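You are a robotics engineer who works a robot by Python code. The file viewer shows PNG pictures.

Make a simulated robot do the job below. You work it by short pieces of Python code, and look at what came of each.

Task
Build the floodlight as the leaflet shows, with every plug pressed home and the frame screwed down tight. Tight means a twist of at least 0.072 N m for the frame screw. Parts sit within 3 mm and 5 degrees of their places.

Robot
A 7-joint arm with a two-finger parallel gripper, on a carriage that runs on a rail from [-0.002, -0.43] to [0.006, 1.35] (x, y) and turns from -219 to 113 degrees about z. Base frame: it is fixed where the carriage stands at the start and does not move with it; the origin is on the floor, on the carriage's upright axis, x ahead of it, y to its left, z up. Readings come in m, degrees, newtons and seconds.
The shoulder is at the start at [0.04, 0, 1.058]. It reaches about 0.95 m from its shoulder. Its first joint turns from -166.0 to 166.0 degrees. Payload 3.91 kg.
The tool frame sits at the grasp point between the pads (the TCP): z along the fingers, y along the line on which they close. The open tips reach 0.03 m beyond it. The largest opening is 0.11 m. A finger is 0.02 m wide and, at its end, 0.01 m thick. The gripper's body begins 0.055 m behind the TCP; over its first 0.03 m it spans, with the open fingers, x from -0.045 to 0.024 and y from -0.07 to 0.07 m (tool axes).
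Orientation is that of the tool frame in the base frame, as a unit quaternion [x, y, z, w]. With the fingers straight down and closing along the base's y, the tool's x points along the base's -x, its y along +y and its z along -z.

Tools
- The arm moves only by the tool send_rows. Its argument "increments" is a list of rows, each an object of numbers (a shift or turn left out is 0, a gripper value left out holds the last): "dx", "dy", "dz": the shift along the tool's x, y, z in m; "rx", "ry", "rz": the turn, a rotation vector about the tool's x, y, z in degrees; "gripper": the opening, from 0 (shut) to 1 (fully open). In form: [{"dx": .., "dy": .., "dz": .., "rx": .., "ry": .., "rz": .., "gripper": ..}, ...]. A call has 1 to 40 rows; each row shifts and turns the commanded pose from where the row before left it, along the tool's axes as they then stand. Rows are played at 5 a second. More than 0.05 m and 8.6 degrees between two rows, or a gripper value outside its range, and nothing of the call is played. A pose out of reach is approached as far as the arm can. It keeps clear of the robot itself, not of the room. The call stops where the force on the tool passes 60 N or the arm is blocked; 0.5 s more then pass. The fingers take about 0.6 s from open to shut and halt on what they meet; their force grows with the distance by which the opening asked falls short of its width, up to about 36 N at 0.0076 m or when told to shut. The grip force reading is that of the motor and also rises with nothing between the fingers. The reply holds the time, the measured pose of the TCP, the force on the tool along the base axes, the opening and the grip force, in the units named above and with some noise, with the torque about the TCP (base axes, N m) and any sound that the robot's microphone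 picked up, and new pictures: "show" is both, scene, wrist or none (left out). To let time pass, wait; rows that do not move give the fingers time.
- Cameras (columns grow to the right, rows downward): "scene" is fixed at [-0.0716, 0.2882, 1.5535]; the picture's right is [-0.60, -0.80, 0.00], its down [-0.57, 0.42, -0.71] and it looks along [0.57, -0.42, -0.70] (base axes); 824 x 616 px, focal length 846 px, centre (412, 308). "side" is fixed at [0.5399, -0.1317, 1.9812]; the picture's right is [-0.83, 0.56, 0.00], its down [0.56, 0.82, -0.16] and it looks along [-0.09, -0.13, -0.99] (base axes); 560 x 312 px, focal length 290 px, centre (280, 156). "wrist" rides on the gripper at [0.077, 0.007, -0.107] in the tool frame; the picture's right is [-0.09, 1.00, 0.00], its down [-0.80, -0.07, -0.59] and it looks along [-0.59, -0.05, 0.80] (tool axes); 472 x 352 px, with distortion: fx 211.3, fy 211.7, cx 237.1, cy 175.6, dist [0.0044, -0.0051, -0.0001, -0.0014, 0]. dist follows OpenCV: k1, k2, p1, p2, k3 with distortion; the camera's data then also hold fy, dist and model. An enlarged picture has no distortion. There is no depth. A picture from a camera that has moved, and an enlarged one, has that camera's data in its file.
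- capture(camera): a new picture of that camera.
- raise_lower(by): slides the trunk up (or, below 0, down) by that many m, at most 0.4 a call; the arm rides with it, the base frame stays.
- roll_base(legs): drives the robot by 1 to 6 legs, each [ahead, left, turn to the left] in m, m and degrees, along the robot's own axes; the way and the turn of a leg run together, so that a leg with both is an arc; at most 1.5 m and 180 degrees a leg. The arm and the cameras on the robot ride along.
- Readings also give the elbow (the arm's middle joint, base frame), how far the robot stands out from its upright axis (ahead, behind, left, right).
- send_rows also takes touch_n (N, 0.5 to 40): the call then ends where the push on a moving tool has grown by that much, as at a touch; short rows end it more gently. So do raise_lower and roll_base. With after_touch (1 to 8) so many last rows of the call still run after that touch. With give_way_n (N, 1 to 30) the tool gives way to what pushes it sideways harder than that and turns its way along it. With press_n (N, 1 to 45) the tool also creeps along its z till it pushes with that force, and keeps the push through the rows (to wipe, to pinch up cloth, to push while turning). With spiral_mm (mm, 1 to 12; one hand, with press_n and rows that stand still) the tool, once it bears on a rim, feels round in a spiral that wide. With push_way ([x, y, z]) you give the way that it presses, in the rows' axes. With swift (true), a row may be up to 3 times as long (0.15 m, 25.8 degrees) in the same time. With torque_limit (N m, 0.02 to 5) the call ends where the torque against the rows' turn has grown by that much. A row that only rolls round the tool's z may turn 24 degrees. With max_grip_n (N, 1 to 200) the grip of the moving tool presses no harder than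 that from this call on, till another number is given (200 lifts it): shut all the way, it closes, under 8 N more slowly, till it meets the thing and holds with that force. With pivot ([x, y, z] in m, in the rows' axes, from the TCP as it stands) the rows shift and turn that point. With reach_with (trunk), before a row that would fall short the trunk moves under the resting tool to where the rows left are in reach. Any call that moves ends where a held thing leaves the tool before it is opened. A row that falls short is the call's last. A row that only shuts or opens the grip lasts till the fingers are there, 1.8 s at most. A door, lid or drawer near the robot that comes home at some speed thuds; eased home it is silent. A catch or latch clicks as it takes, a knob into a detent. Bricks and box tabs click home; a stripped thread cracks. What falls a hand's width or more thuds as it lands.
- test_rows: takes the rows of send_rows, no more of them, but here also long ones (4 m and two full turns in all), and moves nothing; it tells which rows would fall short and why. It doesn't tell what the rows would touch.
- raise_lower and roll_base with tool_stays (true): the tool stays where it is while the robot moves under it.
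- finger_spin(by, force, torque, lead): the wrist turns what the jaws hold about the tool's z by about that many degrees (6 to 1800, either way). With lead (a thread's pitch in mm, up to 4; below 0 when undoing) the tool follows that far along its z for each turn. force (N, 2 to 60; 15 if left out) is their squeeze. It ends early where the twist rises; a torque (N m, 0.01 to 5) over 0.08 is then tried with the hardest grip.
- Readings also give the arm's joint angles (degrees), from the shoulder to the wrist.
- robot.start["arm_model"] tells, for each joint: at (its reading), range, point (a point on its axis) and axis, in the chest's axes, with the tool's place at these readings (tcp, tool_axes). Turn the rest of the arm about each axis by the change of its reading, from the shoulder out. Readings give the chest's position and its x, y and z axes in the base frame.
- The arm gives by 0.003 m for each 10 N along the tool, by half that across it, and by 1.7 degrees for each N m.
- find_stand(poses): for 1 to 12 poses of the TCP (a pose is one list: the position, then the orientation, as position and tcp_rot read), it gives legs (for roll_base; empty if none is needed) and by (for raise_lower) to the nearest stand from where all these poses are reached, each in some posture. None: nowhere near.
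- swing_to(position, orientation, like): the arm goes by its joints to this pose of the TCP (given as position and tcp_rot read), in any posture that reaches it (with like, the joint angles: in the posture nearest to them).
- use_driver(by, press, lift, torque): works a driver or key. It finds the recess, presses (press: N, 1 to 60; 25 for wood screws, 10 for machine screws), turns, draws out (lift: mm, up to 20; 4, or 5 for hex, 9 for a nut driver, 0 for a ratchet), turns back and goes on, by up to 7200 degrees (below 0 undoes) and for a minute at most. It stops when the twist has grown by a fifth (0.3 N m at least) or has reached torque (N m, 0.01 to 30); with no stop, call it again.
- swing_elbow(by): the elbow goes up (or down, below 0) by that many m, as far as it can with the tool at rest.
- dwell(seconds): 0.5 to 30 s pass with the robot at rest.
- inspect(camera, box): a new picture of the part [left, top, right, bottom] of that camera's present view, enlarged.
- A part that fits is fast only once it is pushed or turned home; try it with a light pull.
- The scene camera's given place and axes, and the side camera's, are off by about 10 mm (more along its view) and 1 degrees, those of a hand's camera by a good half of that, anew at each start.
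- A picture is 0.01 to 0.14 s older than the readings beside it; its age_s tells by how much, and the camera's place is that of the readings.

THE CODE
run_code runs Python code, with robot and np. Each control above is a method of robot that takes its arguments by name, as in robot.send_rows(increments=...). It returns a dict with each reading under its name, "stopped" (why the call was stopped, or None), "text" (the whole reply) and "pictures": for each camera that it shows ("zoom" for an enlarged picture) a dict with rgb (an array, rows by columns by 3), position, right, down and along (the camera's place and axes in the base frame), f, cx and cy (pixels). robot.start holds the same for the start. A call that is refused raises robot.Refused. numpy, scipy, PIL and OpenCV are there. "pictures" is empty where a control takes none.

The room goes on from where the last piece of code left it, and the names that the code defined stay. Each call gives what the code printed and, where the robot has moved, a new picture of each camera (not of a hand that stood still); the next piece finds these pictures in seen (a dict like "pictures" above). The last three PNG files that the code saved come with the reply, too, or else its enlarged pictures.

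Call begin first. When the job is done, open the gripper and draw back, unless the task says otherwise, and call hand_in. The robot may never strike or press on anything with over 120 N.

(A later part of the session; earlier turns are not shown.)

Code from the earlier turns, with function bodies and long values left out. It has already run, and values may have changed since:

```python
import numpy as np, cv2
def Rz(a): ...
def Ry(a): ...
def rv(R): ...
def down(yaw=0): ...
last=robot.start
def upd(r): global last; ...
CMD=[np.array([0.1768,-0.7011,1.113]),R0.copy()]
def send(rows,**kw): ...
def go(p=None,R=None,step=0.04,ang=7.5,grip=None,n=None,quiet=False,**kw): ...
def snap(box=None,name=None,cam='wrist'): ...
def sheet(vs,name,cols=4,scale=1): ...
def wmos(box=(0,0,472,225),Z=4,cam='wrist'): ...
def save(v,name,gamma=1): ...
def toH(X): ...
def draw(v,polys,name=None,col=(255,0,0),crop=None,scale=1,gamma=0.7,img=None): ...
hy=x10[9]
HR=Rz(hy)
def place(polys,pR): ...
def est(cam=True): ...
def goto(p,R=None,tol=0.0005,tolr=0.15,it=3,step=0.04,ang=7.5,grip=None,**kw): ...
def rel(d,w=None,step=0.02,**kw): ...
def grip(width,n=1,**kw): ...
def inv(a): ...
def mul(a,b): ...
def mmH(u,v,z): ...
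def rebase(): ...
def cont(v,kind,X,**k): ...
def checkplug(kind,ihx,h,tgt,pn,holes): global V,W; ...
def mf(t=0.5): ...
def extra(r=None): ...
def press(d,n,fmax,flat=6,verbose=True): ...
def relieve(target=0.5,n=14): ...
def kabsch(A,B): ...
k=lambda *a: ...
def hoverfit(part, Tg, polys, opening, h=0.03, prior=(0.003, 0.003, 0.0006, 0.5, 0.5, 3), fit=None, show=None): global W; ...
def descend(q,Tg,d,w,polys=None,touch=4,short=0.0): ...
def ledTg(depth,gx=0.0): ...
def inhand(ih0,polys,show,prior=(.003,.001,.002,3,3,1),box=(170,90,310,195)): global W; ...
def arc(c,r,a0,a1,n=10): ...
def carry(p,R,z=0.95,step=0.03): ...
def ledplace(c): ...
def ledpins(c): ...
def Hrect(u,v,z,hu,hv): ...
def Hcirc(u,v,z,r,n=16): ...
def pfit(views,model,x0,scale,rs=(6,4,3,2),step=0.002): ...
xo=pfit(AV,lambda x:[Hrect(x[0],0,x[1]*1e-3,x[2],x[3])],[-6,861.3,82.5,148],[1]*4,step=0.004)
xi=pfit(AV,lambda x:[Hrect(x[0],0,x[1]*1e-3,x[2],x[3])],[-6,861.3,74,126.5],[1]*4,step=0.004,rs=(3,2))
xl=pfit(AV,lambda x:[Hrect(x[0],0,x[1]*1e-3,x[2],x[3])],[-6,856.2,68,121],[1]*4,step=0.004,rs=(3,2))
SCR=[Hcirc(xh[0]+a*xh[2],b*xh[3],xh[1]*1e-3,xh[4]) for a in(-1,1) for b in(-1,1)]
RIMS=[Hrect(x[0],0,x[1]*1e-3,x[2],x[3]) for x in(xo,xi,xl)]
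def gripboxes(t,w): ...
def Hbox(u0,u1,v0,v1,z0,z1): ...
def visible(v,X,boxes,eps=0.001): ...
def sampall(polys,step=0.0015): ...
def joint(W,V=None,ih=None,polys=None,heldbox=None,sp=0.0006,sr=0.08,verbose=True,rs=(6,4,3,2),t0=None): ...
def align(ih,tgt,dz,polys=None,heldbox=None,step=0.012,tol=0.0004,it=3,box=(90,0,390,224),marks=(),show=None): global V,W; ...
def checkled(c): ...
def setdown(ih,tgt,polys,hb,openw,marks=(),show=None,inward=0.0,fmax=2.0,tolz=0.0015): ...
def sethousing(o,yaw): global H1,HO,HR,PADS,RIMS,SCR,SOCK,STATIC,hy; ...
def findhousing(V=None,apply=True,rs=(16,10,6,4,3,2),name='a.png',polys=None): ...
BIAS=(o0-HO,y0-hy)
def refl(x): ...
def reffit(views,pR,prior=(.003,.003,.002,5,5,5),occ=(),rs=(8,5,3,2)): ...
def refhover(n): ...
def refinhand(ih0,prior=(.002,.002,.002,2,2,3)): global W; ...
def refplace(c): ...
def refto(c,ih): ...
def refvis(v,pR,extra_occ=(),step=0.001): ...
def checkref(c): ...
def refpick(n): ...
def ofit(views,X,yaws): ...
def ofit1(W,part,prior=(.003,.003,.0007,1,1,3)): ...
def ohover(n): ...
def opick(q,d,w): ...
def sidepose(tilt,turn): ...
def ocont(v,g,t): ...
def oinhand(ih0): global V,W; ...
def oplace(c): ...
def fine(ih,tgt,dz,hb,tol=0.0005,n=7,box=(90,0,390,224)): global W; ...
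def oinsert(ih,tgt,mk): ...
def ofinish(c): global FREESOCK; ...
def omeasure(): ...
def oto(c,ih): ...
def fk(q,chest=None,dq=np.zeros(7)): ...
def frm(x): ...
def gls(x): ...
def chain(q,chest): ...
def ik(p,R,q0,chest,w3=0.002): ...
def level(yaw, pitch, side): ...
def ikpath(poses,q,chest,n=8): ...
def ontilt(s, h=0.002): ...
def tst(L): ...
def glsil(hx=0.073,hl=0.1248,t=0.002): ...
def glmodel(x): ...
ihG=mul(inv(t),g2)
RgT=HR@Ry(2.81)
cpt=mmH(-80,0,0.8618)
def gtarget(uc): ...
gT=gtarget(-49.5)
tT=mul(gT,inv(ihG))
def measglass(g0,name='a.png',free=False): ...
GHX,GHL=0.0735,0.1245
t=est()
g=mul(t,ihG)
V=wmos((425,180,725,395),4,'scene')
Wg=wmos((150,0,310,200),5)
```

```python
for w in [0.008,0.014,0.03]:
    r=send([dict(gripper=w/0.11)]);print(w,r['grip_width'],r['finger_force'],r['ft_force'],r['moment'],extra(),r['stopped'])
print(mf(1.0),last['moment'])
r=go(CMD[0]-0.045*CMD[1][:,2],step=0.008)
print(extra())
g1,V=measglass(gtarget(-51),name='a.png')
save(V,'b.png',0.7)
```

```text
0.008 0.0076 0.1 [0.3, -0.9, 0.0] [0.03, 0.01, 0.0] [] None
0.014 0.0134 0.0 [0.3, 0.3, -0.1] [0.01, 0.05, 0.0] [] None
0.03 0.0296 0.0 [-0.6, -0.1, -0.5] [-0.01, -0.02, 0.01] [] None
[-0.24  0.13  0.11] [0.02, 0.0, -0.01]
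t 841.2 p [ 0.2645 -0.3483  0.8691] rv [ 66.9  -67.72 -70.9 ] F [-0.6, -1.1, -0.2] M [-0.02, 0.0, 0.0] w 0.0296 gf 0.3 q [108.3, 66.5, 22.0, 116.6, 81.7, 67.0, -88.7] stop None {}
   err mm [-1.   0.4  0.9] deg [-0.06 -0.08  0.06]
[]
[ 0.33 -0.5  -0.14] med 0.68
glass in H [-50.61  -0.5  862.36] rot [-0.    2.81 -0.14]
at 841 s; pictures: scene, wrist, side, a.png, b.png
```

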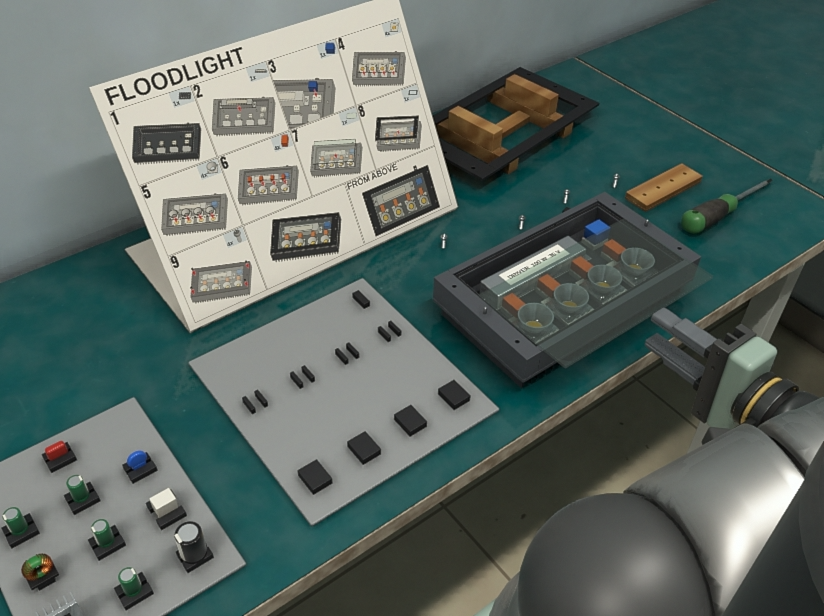

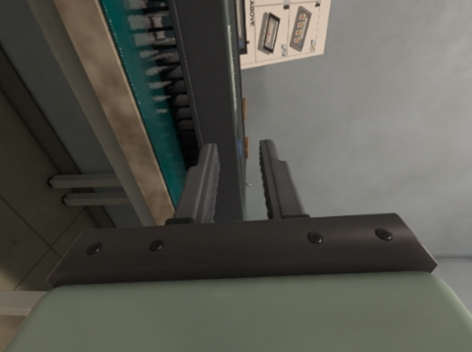

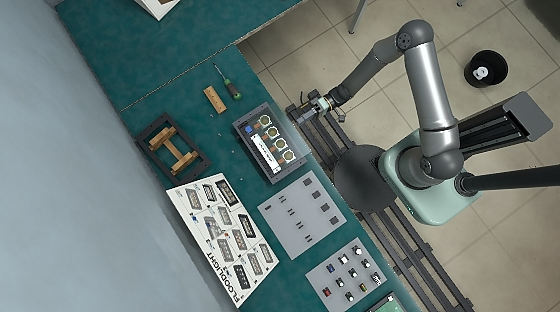

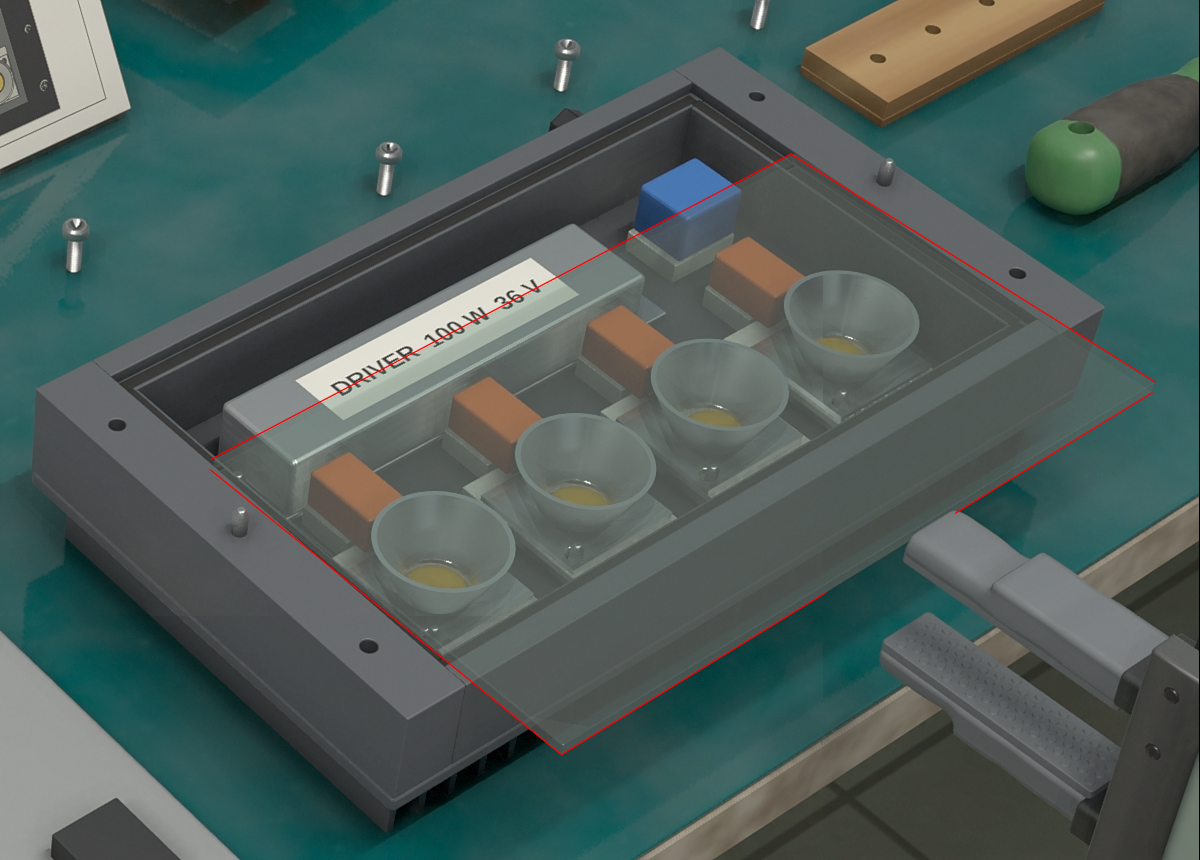

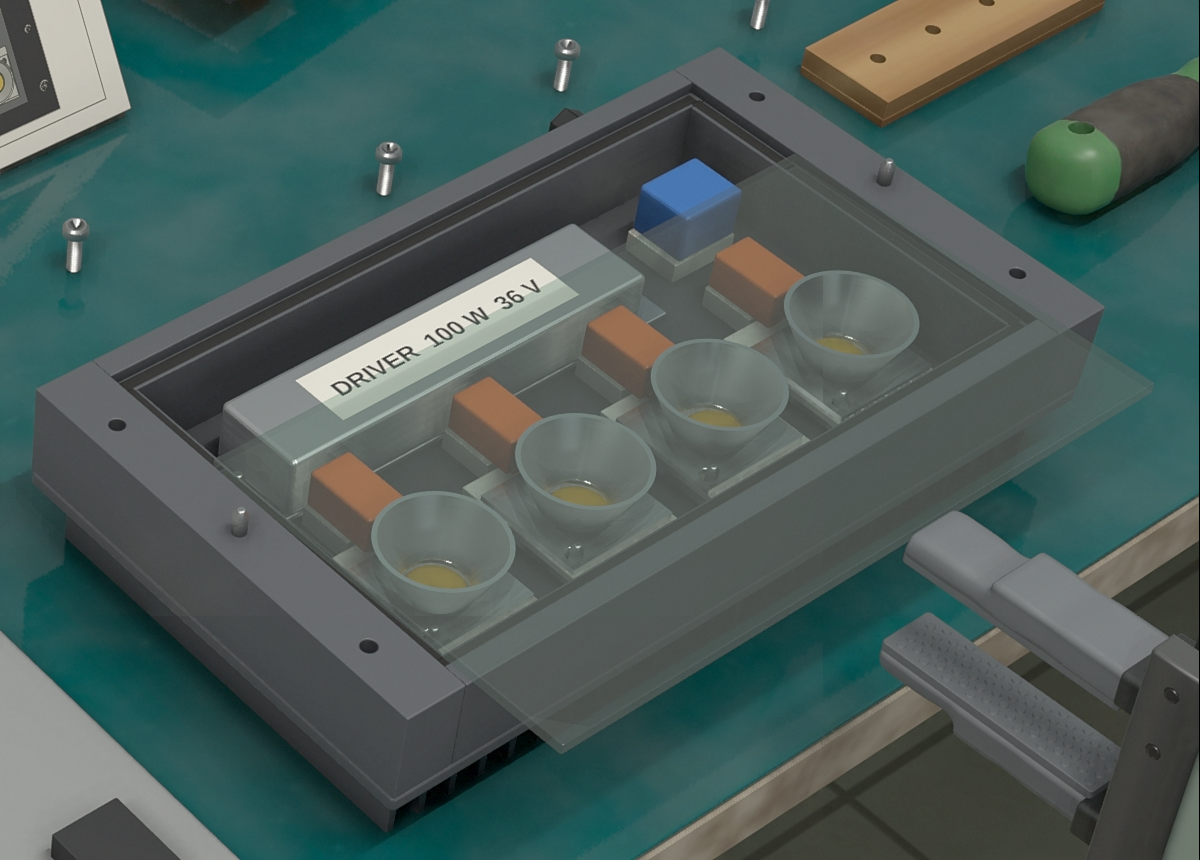

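```python
L=[([0.255,-0.349,0.95],CMD[1]),([0.28,-0.349,1.0],level(hy,45,1)),([0.29,-0.349,0.99],level(hy,90,1)),([0.29,-0.349,0.98],down(hy))]
tst(L)
q=ikpath(L,last['joint angles'],np.array(last['chest position']))
print(down(hy).round(3))
```

```text
33 every row is in reach
[ 95.  51.   7. 123.  89.  82. -83.] err 0.0 min|q6| 70.0 elbow [ 0.02 -0.27  1.31] wrist [ 0.05  -0.347  0.96 ]
[ 75.  24.  -2. 125.  72.  47. -46.] err 0.0 min|q6| 47.0 elbow [ 0.09 -0.13  1.43] wrist [ 0.135 -0.348  1.145]
[ 47.  25. -13. 111.   8.  44.  26.] err 0.0 min|q6| 38.0 elbow [ 0.17 -0.1   1.43] wrist [ 0.29  -0.349  1.195]
[ 64.  26.   7. 112.  -5.  43. -54.] err 0.0 min|q6| 43.0 elbow [ 0.13 -0.13  1.42] wrist [ 0.29  -0.349  1.185]
[[-1.     0.007  0.   ]
 [ 0.007  1.     0.   ]
 [ 0.     0.    -1.   ]]
at 841 s; pictures: scene, wrist, side
```

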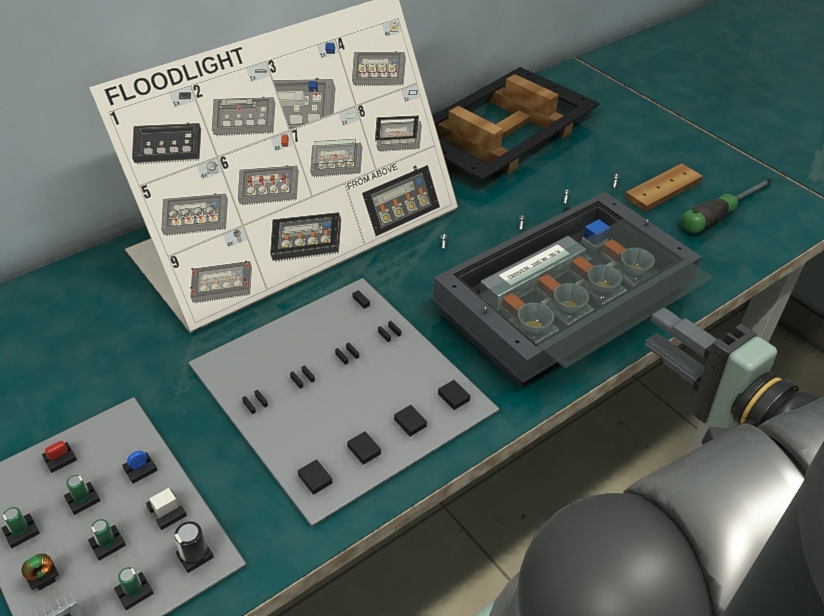

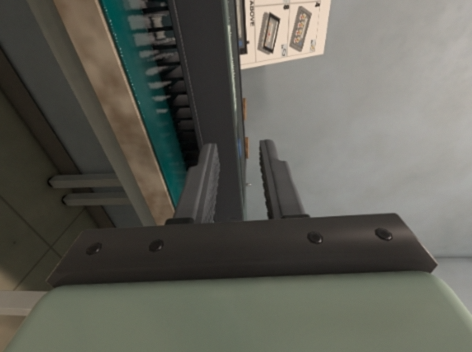

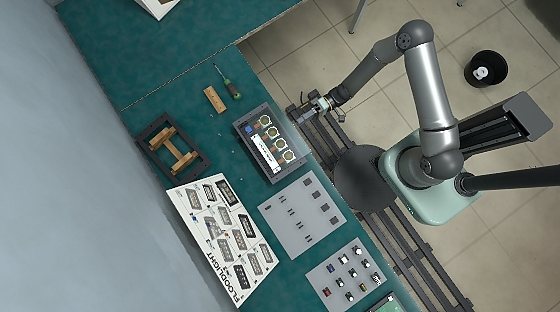

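```python
for p,R in L:
    r=go(np.array(p),R,step=0.025,ang=5)
    if r['stopped']: break
r=grip(0.11)
print(last['text'])
```

```text
t 842.5 p [ 0.2526 -0.3485  0.9495] rv [ 66.75 -67.58 -70.89] F [-0.1, -0.3, 0.3] M [0.01, 0.02, 0.01] w 0.0296 gf 0.0 q [111.7, 54.0, 24.9, 123.1, 81.7, 67.9, -82.0] stop None {}
   err mm [-2.4  0.5 -0.5] deg [-0.12  0.09  0.11]
t 844.8 p [ 0.2802 -0.3487  1.0016] rv [ 34.99 -35.38 -85.34] F [-0.1, 0.4, 0.5] M [-0.04, -0.01, -0.01] w 0.0296 gf 0.0 q [92.6, 24.4, 18.0, 124.7, 66.1, 40.0, -41.6] stop None {}
   err mm [0.2 0.3 1.6] deg [-0.07  0.03 -0.05]
t 847.0 p [ 0.2894 -0.3493  0.9901] rv [ -0.25   0.51 -90.49] F [-0.8, -0.3, -0.8] M [0.02, -0.01, 0.01] w 0.0296 gf 0.1 q [50.2, 25.1, -9.8, 111.2, 5.5, 44.4, 28.0] stop None {}
   err mm [-0.6 -0.3  0.1] deg [ 0.16  0.49 -0.06]
t 850.9 p [ 0.2909 -0.3481  0.9801] rv [-0.11  0.11 -0.46] F [-0.4, 0.4, 0.3] M [-0.01, 0.0, -0.05] w 0.0296 gf 0.2 q [67.5, 26.1, 11.3, 111.8, -7.5, 42.7, -50.9] stop None {}
   err mm [0.9 0.9 0.1] deg [-0.11  0.12 -0.04]
t 851.6 p [ 0.2909 -0.3481  0.9801] rv [-0.11  0.11 -0.34] F [-0.3, 0.0, 0.3] M [0.01, -0.01, 0.03] w 0.1095 gf 0.0 q [67.5, 26.1, 11.3, 111.8, -7.6, 42.7, -50.9] stop None {}
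time: 851.6
position: [0.2909, -0.3481, 0.9801]
tcp_rot: [0.003, 1.0, -0.001, -0.001]
ft_force: [-0.3, 0.0, 0.3]
mean force: [0.01, 0.01, 0.07]
moment: [0.01, -0.01, 0.03]
grip_width: 0.1095
finger_force: 0.0
joint angles: [67.5, 26.1, 11.3, 111.8, -7.6, 42.7, -50.9]
elbow: [0.1266, -0.1317, 1.4241]
joints allow a turn about the tool's z of: [280.0, -170.0]
trunk travel left (down, up): [-0.544, 0.046]
robot x, y, heading: [-0.0001, 0.052, 0.3]
stands out: [0.346, 0.209, 1.512, 0.691]
chest position: [0.0005, 0.0497, 1.0991]
chest axes: [[1.0, 0.0077, 0.0], [-0.0077, 1.0, 0.0], [0.0, 0.0, 1.0]]
at 852 s; pictures: scene, wrist, side
```

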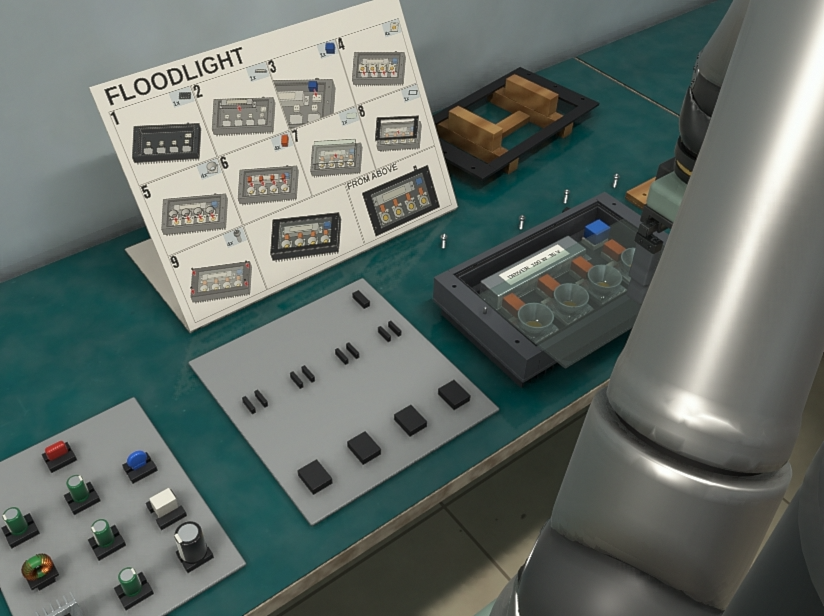

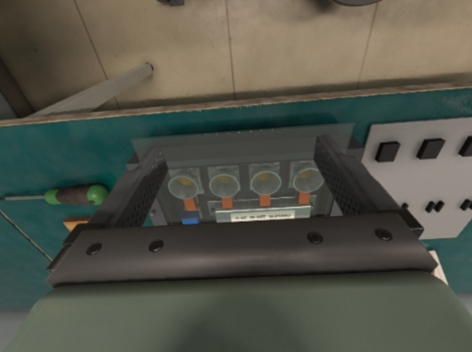

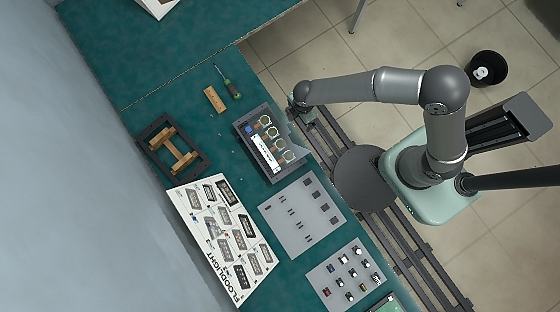

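```python
r=upd(robot.roll_base(legs=[[0,-0.15,0]],tool_stays=True));print(r['text']);rebase()
r=goto(mmH(-145,0,0.93),down(hy))
```

```text
time: 855.3
position: [0.2906, -0.3481, 0.9801]
tcp_rot: [0.003, 1.0, -0.001, -0.001]
ft_force: [-0.1, -0.4, 0.6]
moment: [0.0, -0.01, -0.05]
grip_width: 0.1095
finger_force: 0.2
joint angles: [57.9, 12.9, 13.8, 133.4, -5.7, 34.2, -38.9]
elbow: [0.1135, -0.1967, 1.4583]
trunk travel left (down, up): [-0.544, 0.046]
robot x, y, heading: [-0.002, -0.1018, 0.8]
stands out: [0.348, 0.209, 1.662, 0.541]
chest position: [-0.0008, -0.1011, 1.0987]
chest axes: [[1.0, 0.0093, 0.0001], [-0.0093, 1.0, -0.0001], [-0.0001, 0.0001, 1.0]]
t 860.5 p [ 0.2879 -0.348   0.9297] rv [ 0.34 -0.11 -0.46] F [0.1, 0.4, 0.6] M [-0.01, 0.0, -0.02] w 0.1095 gf 0.1 q [56.2, 20.1, 11.9, 134.9, -8.6, 25.7, -36.4] stop None {}
   its 3 err mm [-0.3 -0.2 -0.4] deg [ 0.31 -0.17  0.06] cmd off [0.3 0.2 0.3]
at 861 s; pictures: scene, wrist, side
```

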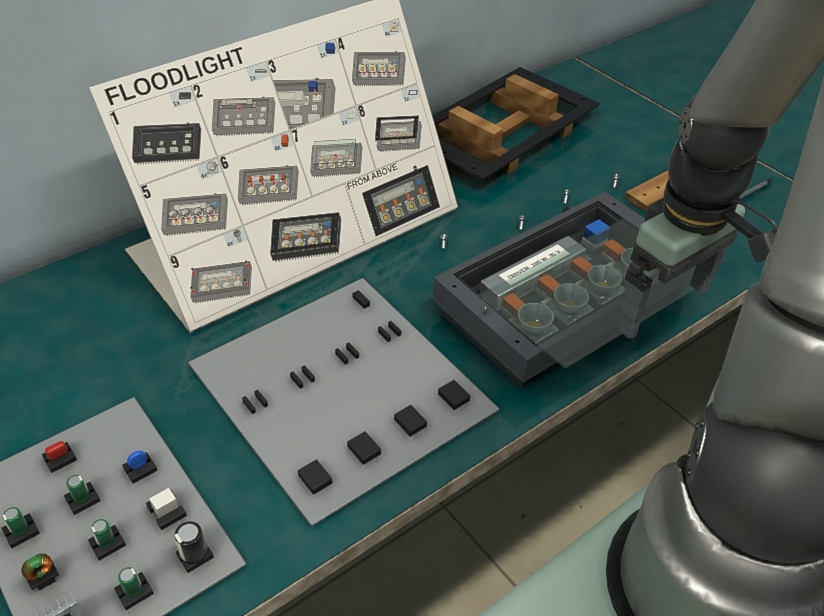

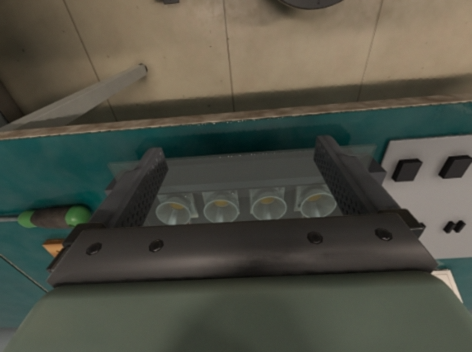

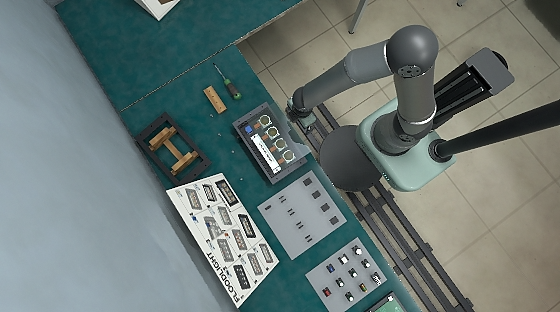

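```python
r=go(CMD[0]+[0,0,-0.033],step=0.008,touch_n=4)
r=goto(mmH(-143,0,0.8930),down(hy),tolr=0.25)
f0=mf(1.0);print(f0)
eu=HR[:,0]
for i in range(6):
    r=go(CMD[0]+0.005*eu,step=0.0017,quiet=True);f=mf();t=est(False)
    print(i,(toH(t[0])*1e3).round(1),rv(t[1]@down(hy).T).round(2),f.round(2),last['moment'],extra())
    if r['stopped'] or abs(f[0])>5: break
V=wmos((425,180,725,395),4,'scene');save(V,'a.png',0.7)
o=findhousing(V,name=None,polys=RIMS[:1]+SCR+SCR)
Wg=wmos((100,70,380,230),4);save(Wg,'b.png',0.6)
```

```text
t 862.2 p [ 0.2883 -0.3473  0.8984] rv [ 0.    0.11 -0.34] F [-0.8, 0.7, 0.1] M [0.0, -0.02, 0.01] w 0.1095 gf 0.0 q [53.2, 24.9, 9.1, 135.5, -11.4, 20.3, -33.4] stop None {}
   err mm [-1.3  0.7  1.1] deg [0.06 0.26 0.15]
t 866.2 p [ 0.2914 -0.3486  0.8933] rv [-0.11  0.11 -0.34] F [-0.3, 0.6, -0.3] M [-0.01, -0.01, 0.01] w 0.1095 gf 0.1 q [52.8, 25.9, 8.7, 134.8, -11.7, 19.9, -33.1] stop None {}
   its 3 err mm [ 0.6 -1.2  0.3] deg [-0.13  0.1   0.09] cmd off [ 1.4 -1.6 -0.2]
[ 0.03 -0.03  0.01]
0 [-137.4   -1.1  893.2] [-0.13  0.09  0.07] [ 0.35 -0.21 -0.45] [0.01, 0.02, -0.03] []
1 [-131.2   -1.3  892.7] [-0.09  0.14  0.04] [-0.54 -0.11  0.12] [0.01, 0.02, -0.02] []
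2 [-128.1   -1.6  892.1] [-0.14  0.1   0.02] [-0.52 -0.21 -0.1 ] [-0.02, 0.01, 0.0] []
3 [-121.9   -1.   892.4] [-0.1   0.15  0.06] [ 0.15  0.15 -0.57] [-0.02, -0.01, 0.02] []
4 [-117.5   -1.8  892.2] [-0.1   0.15  0.03] [-0.7   0.06 -0.42] [-0.01, 0.02, -0.01] []
5 [-111.7   -1.5  892.6] [-0.14  0.1   0.  ] [ 0.12 -0.46  0.  ] [0.0, 0.0, -0.04] []
efit n [(420, 586)] med px 0.15 shift [ 0.08 -0.14 -0.  ] [ 0.   -0.   -0.07]
housing moved mm [ 0.08 -0.14 -0.  ] deg -0.07
at 876 s; pictures: scene, wrist, side, a.png, b.png
```

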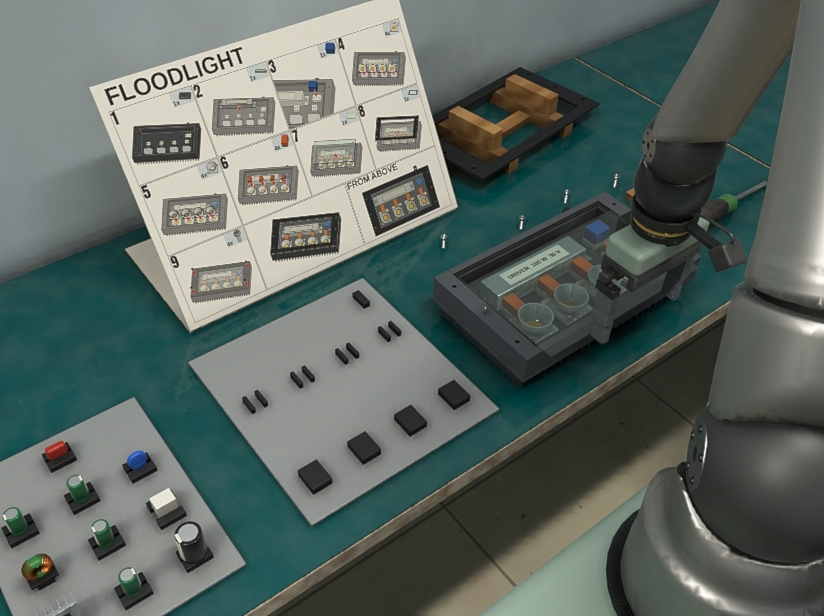

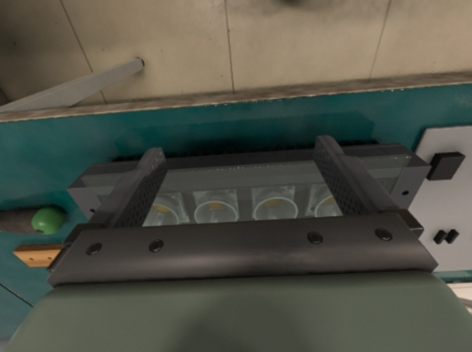

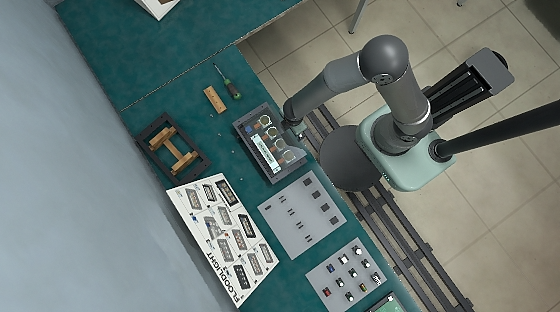

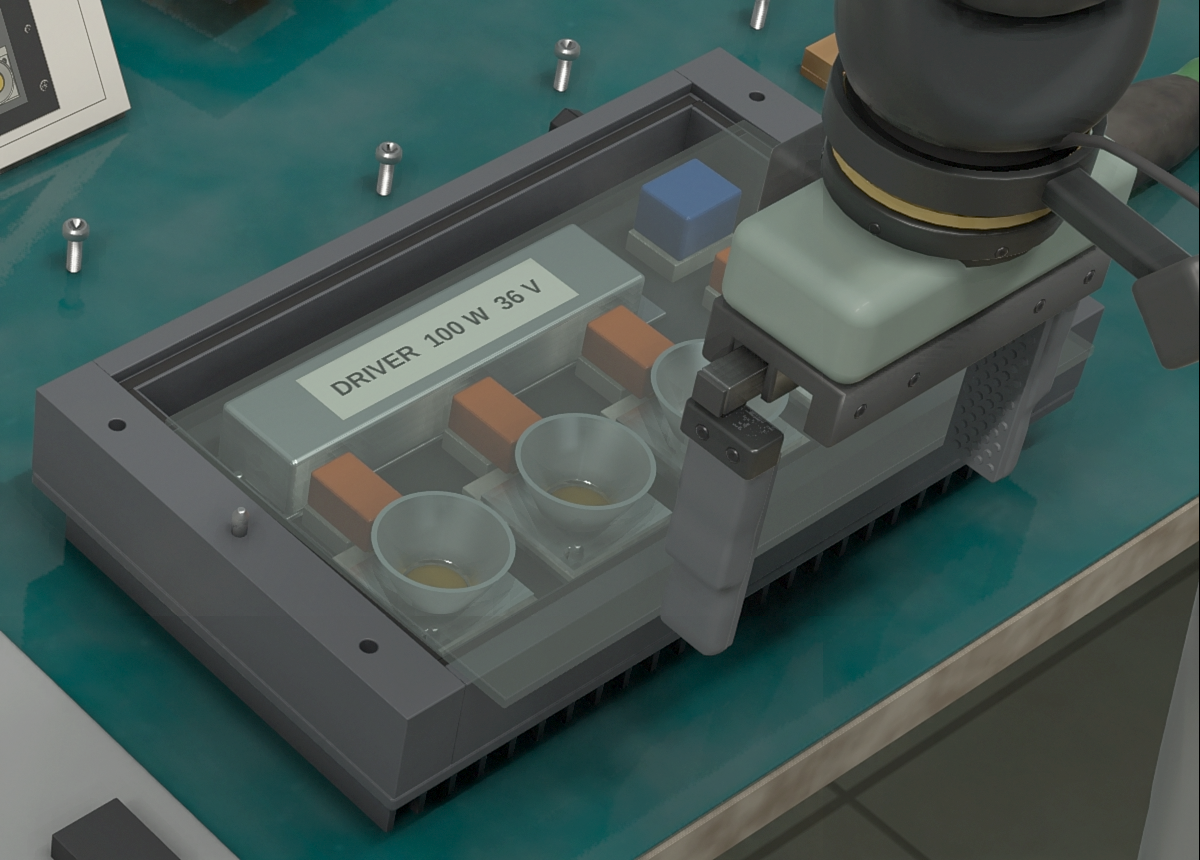

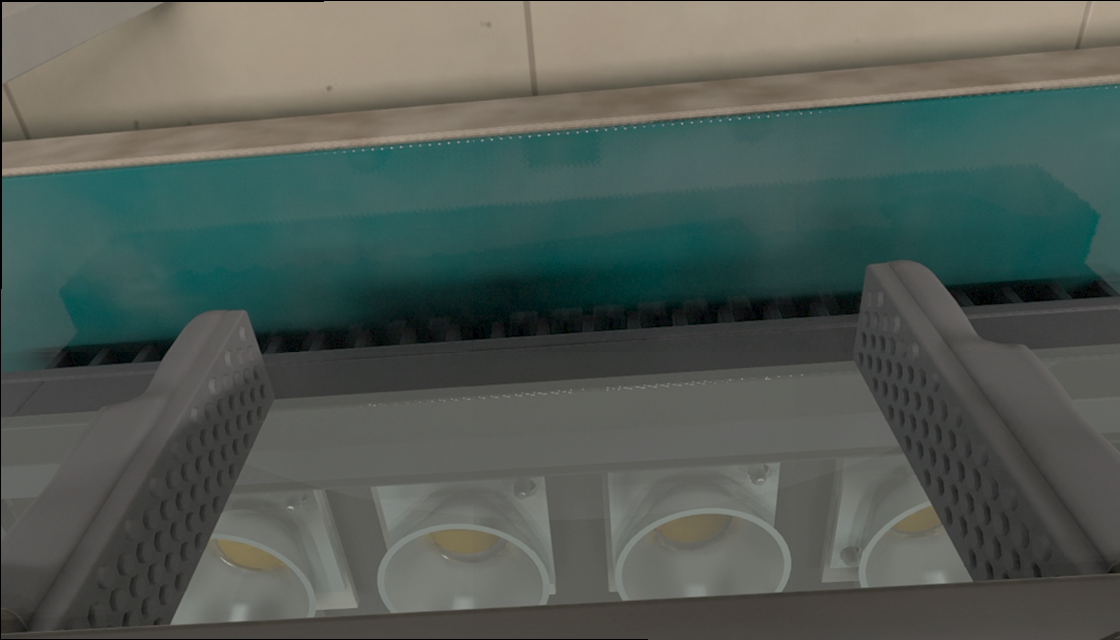

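```python
r=go(CMD[0]+0.007*eu+[0,0,0.0006],step=0.0015,quiet=True)
for i in range(11):
    r=go(CMD[0]+0.0012*eu,quiet=True);x=extra();f=mf();t=est(False)
    print(i,(toH(t[0])*1e3).round(1),rv(t[1]@down(hy).T).round(2),f.round(2),last['moment'],x,extra())
    if r['stopped'] or abs(f[0])>2.5 or toH(t[0])[0]>-0.0935: break
V=wmos((425,180,725,395),4,'scene');save(V,'a.png',0.7)
o=findhousing(V,name=None,polys=RIMS[:1]+SCR+SCR)
Wg=wmos((100,70,380,230),4);save(Wg,'b.png',0.6)
```

```text
0 [-103.7   -1.   893.2] [-0.11  0.14  0.08] [ 0.02  0.07 -0.19] [0.0, 0.01, -0.05] [] []
1 [-101.2   -1.4  893.5] [-0.11  0.14  0.13] [-0.37 -0.01  0.23] [0.0, -0.01, 0.0] [] []
2 [-100.7   -1.7  892.4] [-0.05  0.18  0.06] [-0.2  -0.25 -0.01] [0.02, 0.06, -0.01] [] []
3 [-100.    -1.2  892.7] [-0.09  0.12  0.06] [ 0.24 -0.14 -0.15] [0.05, 0.02, 0.01] [] []
4 [-98.6  -1.3 892.7] [-0.11  0.15 -0.01] [-0.66 -0.23  0.47] [-0.02, 0.03, 0.04] [] []
5 [-97.   -1.7 892.9] [-0.13  0.07  0.11] [-0.08 -0.13  0.25] [0.0, 0.0, -0.02] [] []
6 [-96.7  -2.  892.6] [-0.12  0.15 -0.02] [-0.19 -0.25  0.21] [0.01, -0.01, -0.02] [] []
7 [-96.7  -2.  892.6] [-0.12  0.15  0.04] [-0.26  0.    0.01] [-0.01, 0.0, 0.0] [] []
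8 [-94.3  -1.2 892.1] [-0.13  0.19  0.02] [-1.03 -0.19 -0.08] [-0.01, 0.04, 0.0] [] []
9 [-92.4  -1.6 892.3] [-0.11  0.14  0.02] [-0.58  0.02 -0.14] [0.01, -0.02, -0.01] [] []
efit n [(450, 586)] med px 0.18 shift [ 0.06 -0.16 -0.  ] [ 0.   -0.   -0.07]
housing moved mm [ 0.06 -0.16 -0.  ] deg -0.07
at 887 s; pictures: scene, wrist, side, a.png, b.png
```

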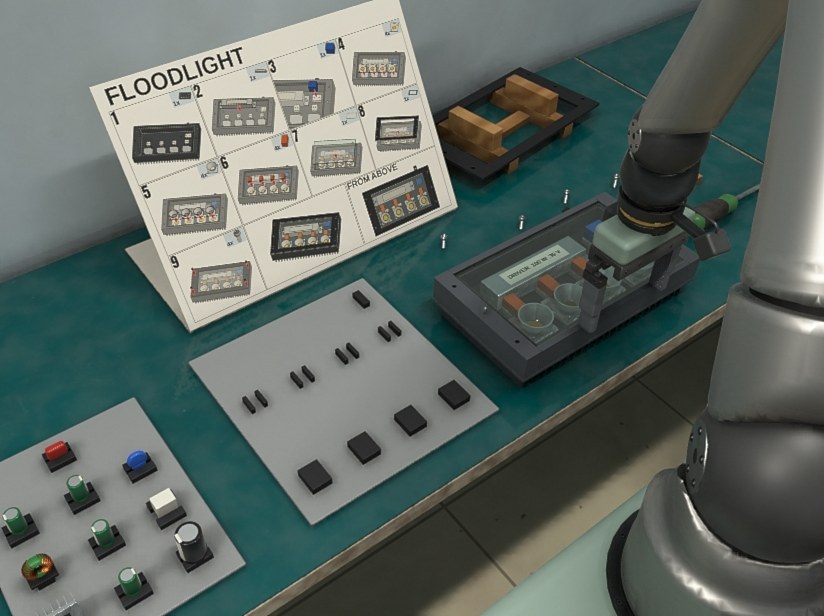

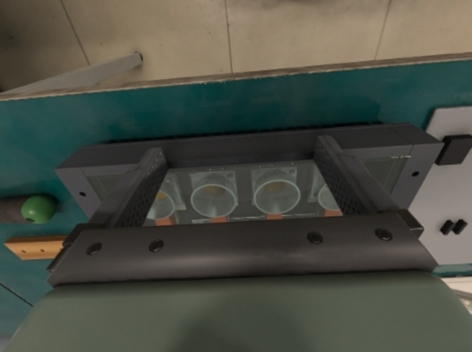

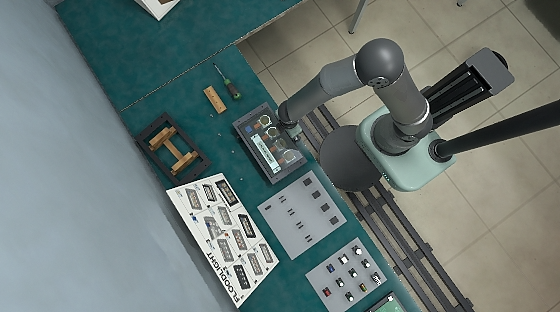

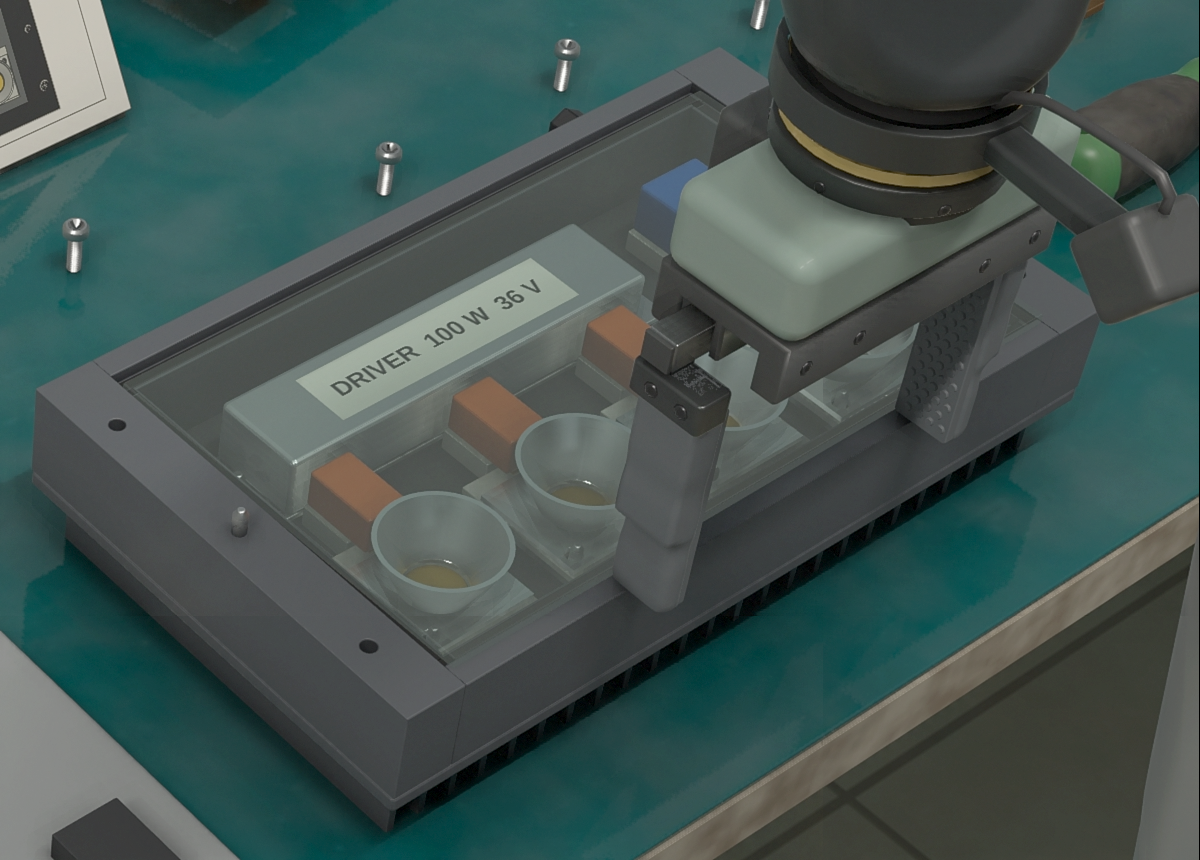

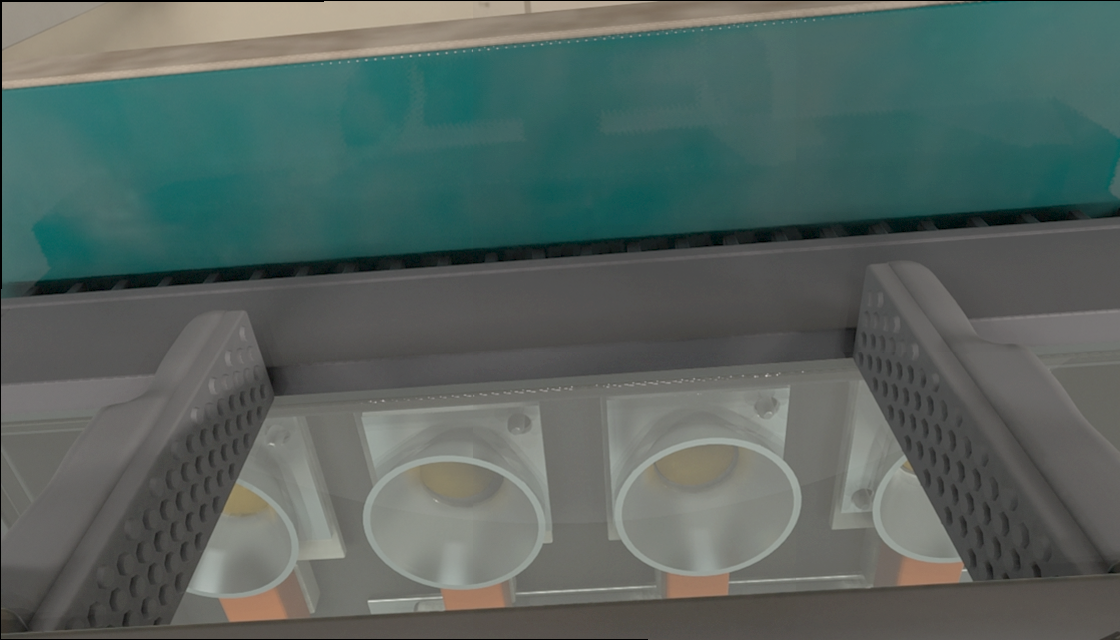

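```python
ims=[snap((150,140,268,228))]
for i in range(5):
    r=go(CMD[0]+0.0007*eu,quiet=True);x=extra();f=mf();t=est(False)
    print(i,(toH(t[0])*1e3).round(1),rv(t[1]@down(hy).T).round(2),f.round(2),last['moment'],x,extra())
    ims.append(snap((150,140,268,228)))
    if r['stopped'] or abs(f[0])>2.5 or toH(t[0])[0]>-0.0897: break
sheet([(255*(v['rgb']/255.)**0.6).astype(np.uint8) for v in ims],'b.png',3)
V=wmos((425,180,725,395),4,'scene');save(V,'a.png',0.7)
o=findhousing(V,name=None,polys=RIMS[:1]+SCR+SCR)
```

```text
0 [-91.   -1.8 892.4] [-0.11  0.15  0.01] [-0.25 -0.18 -0.13] [0.0, 0.01, -0.04] [] []
1 [-91.   -1.8 892.4] [-0.11  0.15  0.01] [-0.37 -0.13  0.19] [-0.01, -0.02, -0.03] [] []
2 [-90.5  -1.5 892.8] [-0.12  0.15  0.01] [-0.28  0.13  0.22] [0.03, 0.02, 0.0] [] []
3 [-89.   -0.8 892.9] [-0.1   0.13  0.12] [-0.27  0.   -0.35] [0.0, 0.0, 0.03] [] []
efit n [(484, 586)] med px 0.2 shift [ 0.04 -0.15  0.  ] [ 0.   -0.   -0.07]
housing moved mm [ 0.04 -0.15  0.  ] deg -0.074
at 890 s; pictures: scene, wrist, side, b.png, a.png
```

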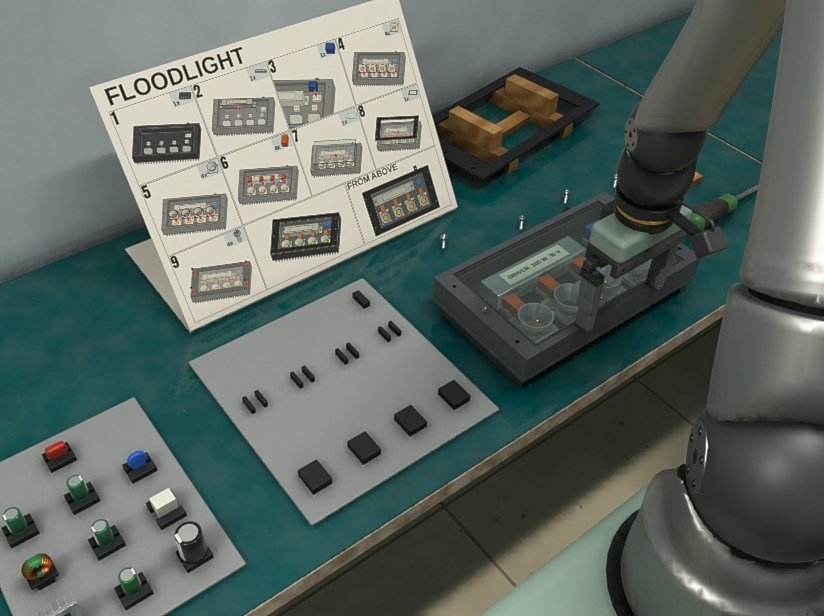

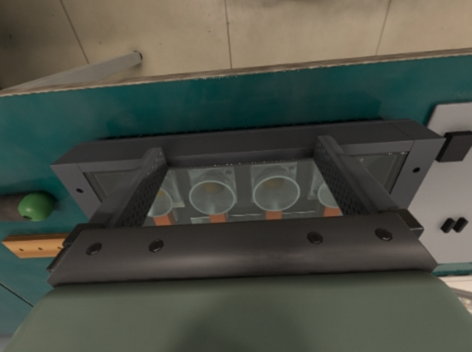

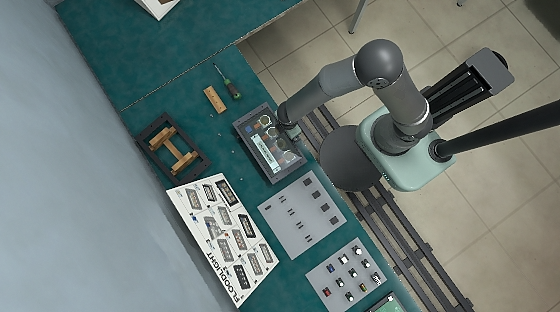

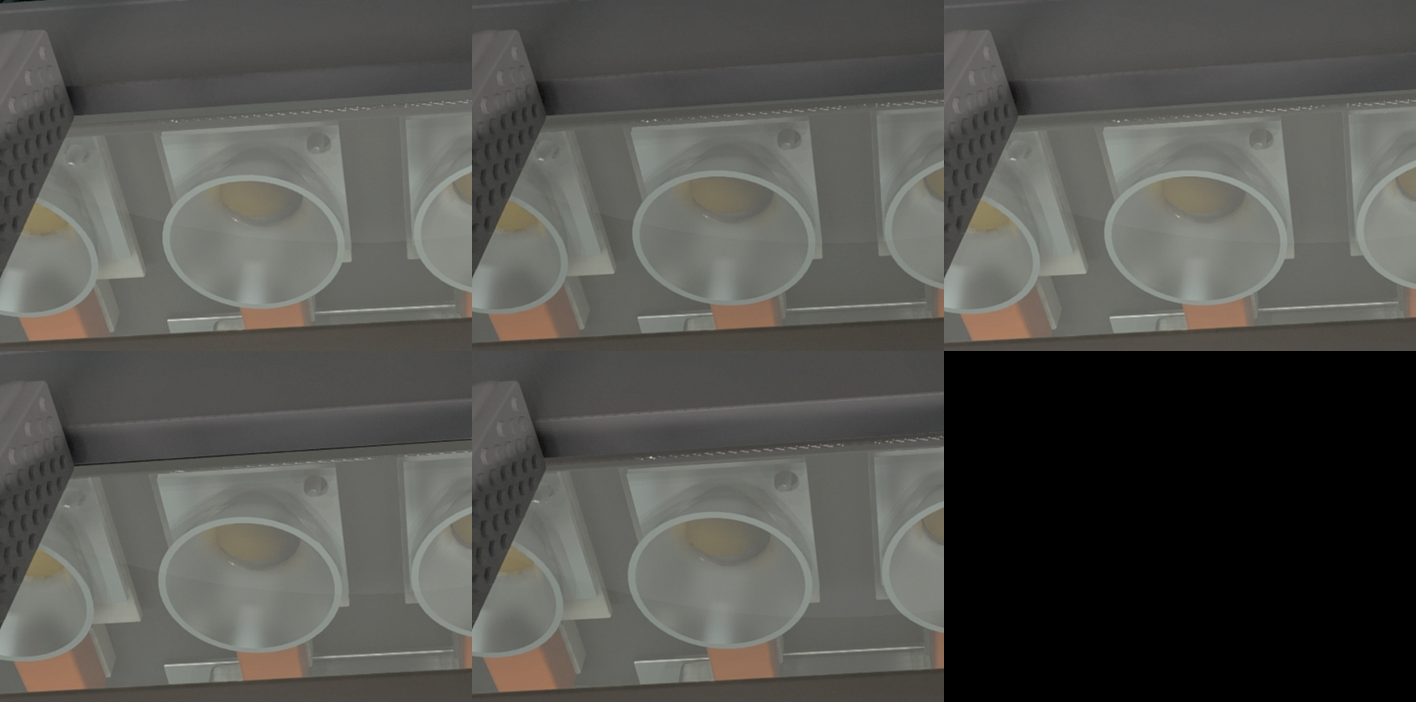

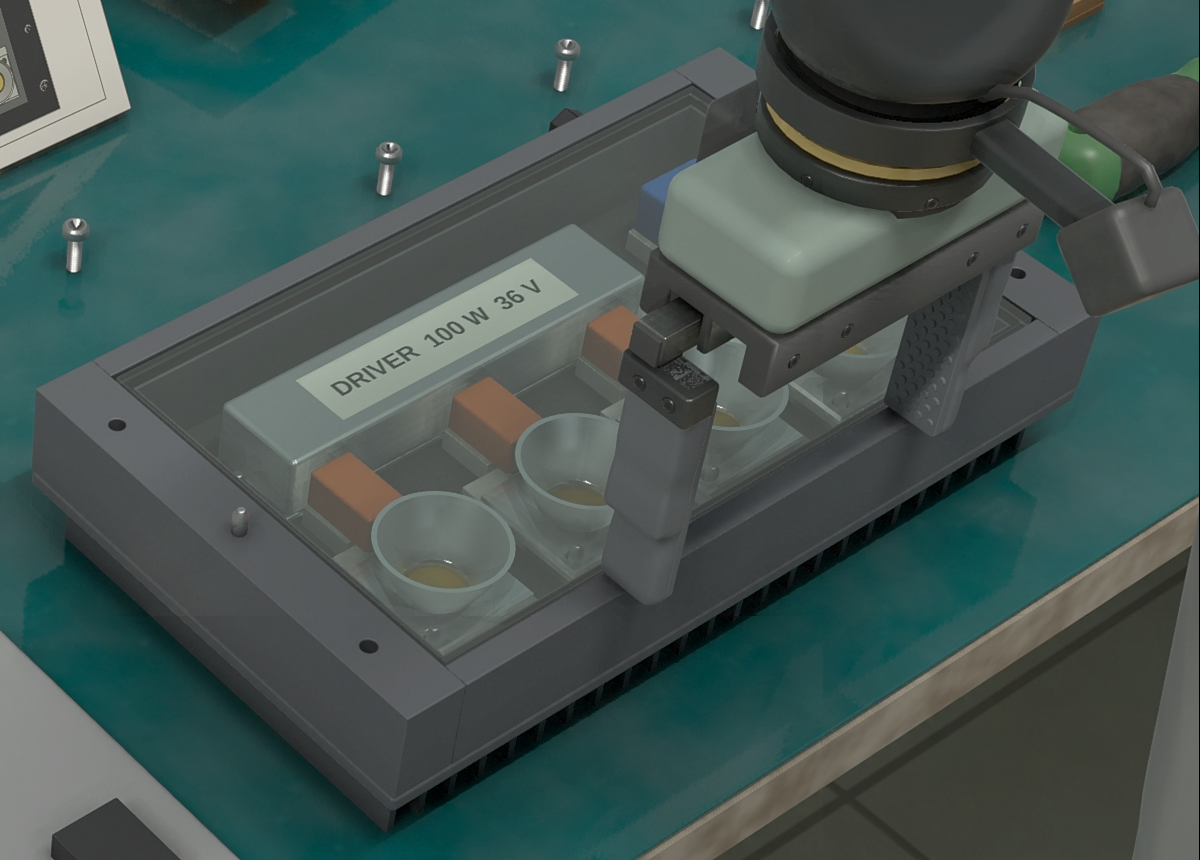

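```python
r=go(CMD[0]+[0,0,0.01],step=0.005)
r=go(mmH(-120,0,0.97),step=0.02)
Wg=wmos((60,90,420,225),5);save(Wg,'b.png',0.6)
r=go(mmH(-120,-120,1.0),step=0.03)
V=wmos((425,180,725,395),6,'scene');save(V,'a.png',0.6)
o=findhousing(V,name=None,polys=RIMS[:1]+SCR+SCR)
```

```text
t 891.1 p [ 0.3455 -0.3498  0.9018] rv [-0.23  0.11 -0.34] F [-0.1, -0.8, -0.1] M [0.01, 0.0, -0.01] w 0.1095 gf 0.1 q [47.5, 27.8, 9.1, 127.6, -10.4, 25.2, -29.1] stop None {}
   err mm [ 1.   0.4 -1.6] deg [-0.07  0.17  0.15]
t 892.4 p [ 0.3158 -0.3485  0.9688] rv [-0.11  0.11 -0.34] F [-0.1, -0.5, 0.0] M [0.0, -0.01, 0.03] w 0.1095 gf 0.1 q [53.1, 16.4, 11.9, 130.6, -6.3, 33.6, -35.6] stop None {}
   err mm [ 1.5 -0.1 -1.2] deg [0.04 0.17 0.15]
t 893.8 p [ 0.3128 -0.467   0.9973] rv [ 0.    0.11 -0.34] F [-0.2, 1.5, 0.6] M [-0.02, -0.02, 0.0] w 0.1095 gf 0.0 q [61.5, 22.7, 9.1, 113.5, -5.2, 44.2, -48.4] stop None {}
   err mm [-0.6  1.4 -2.7] deg [0.16 0.17 0.15]
efit n [(580, 586)] med px 0.25 shift [-0.03 -0.01 -0.  ] [ 0.   -0.   -0.07]
housing moved mm [-0.03 -0.01 -0.  ] deg -0.071
at 894 s; pictures: scene, wrist, side, b.png, a.png
```

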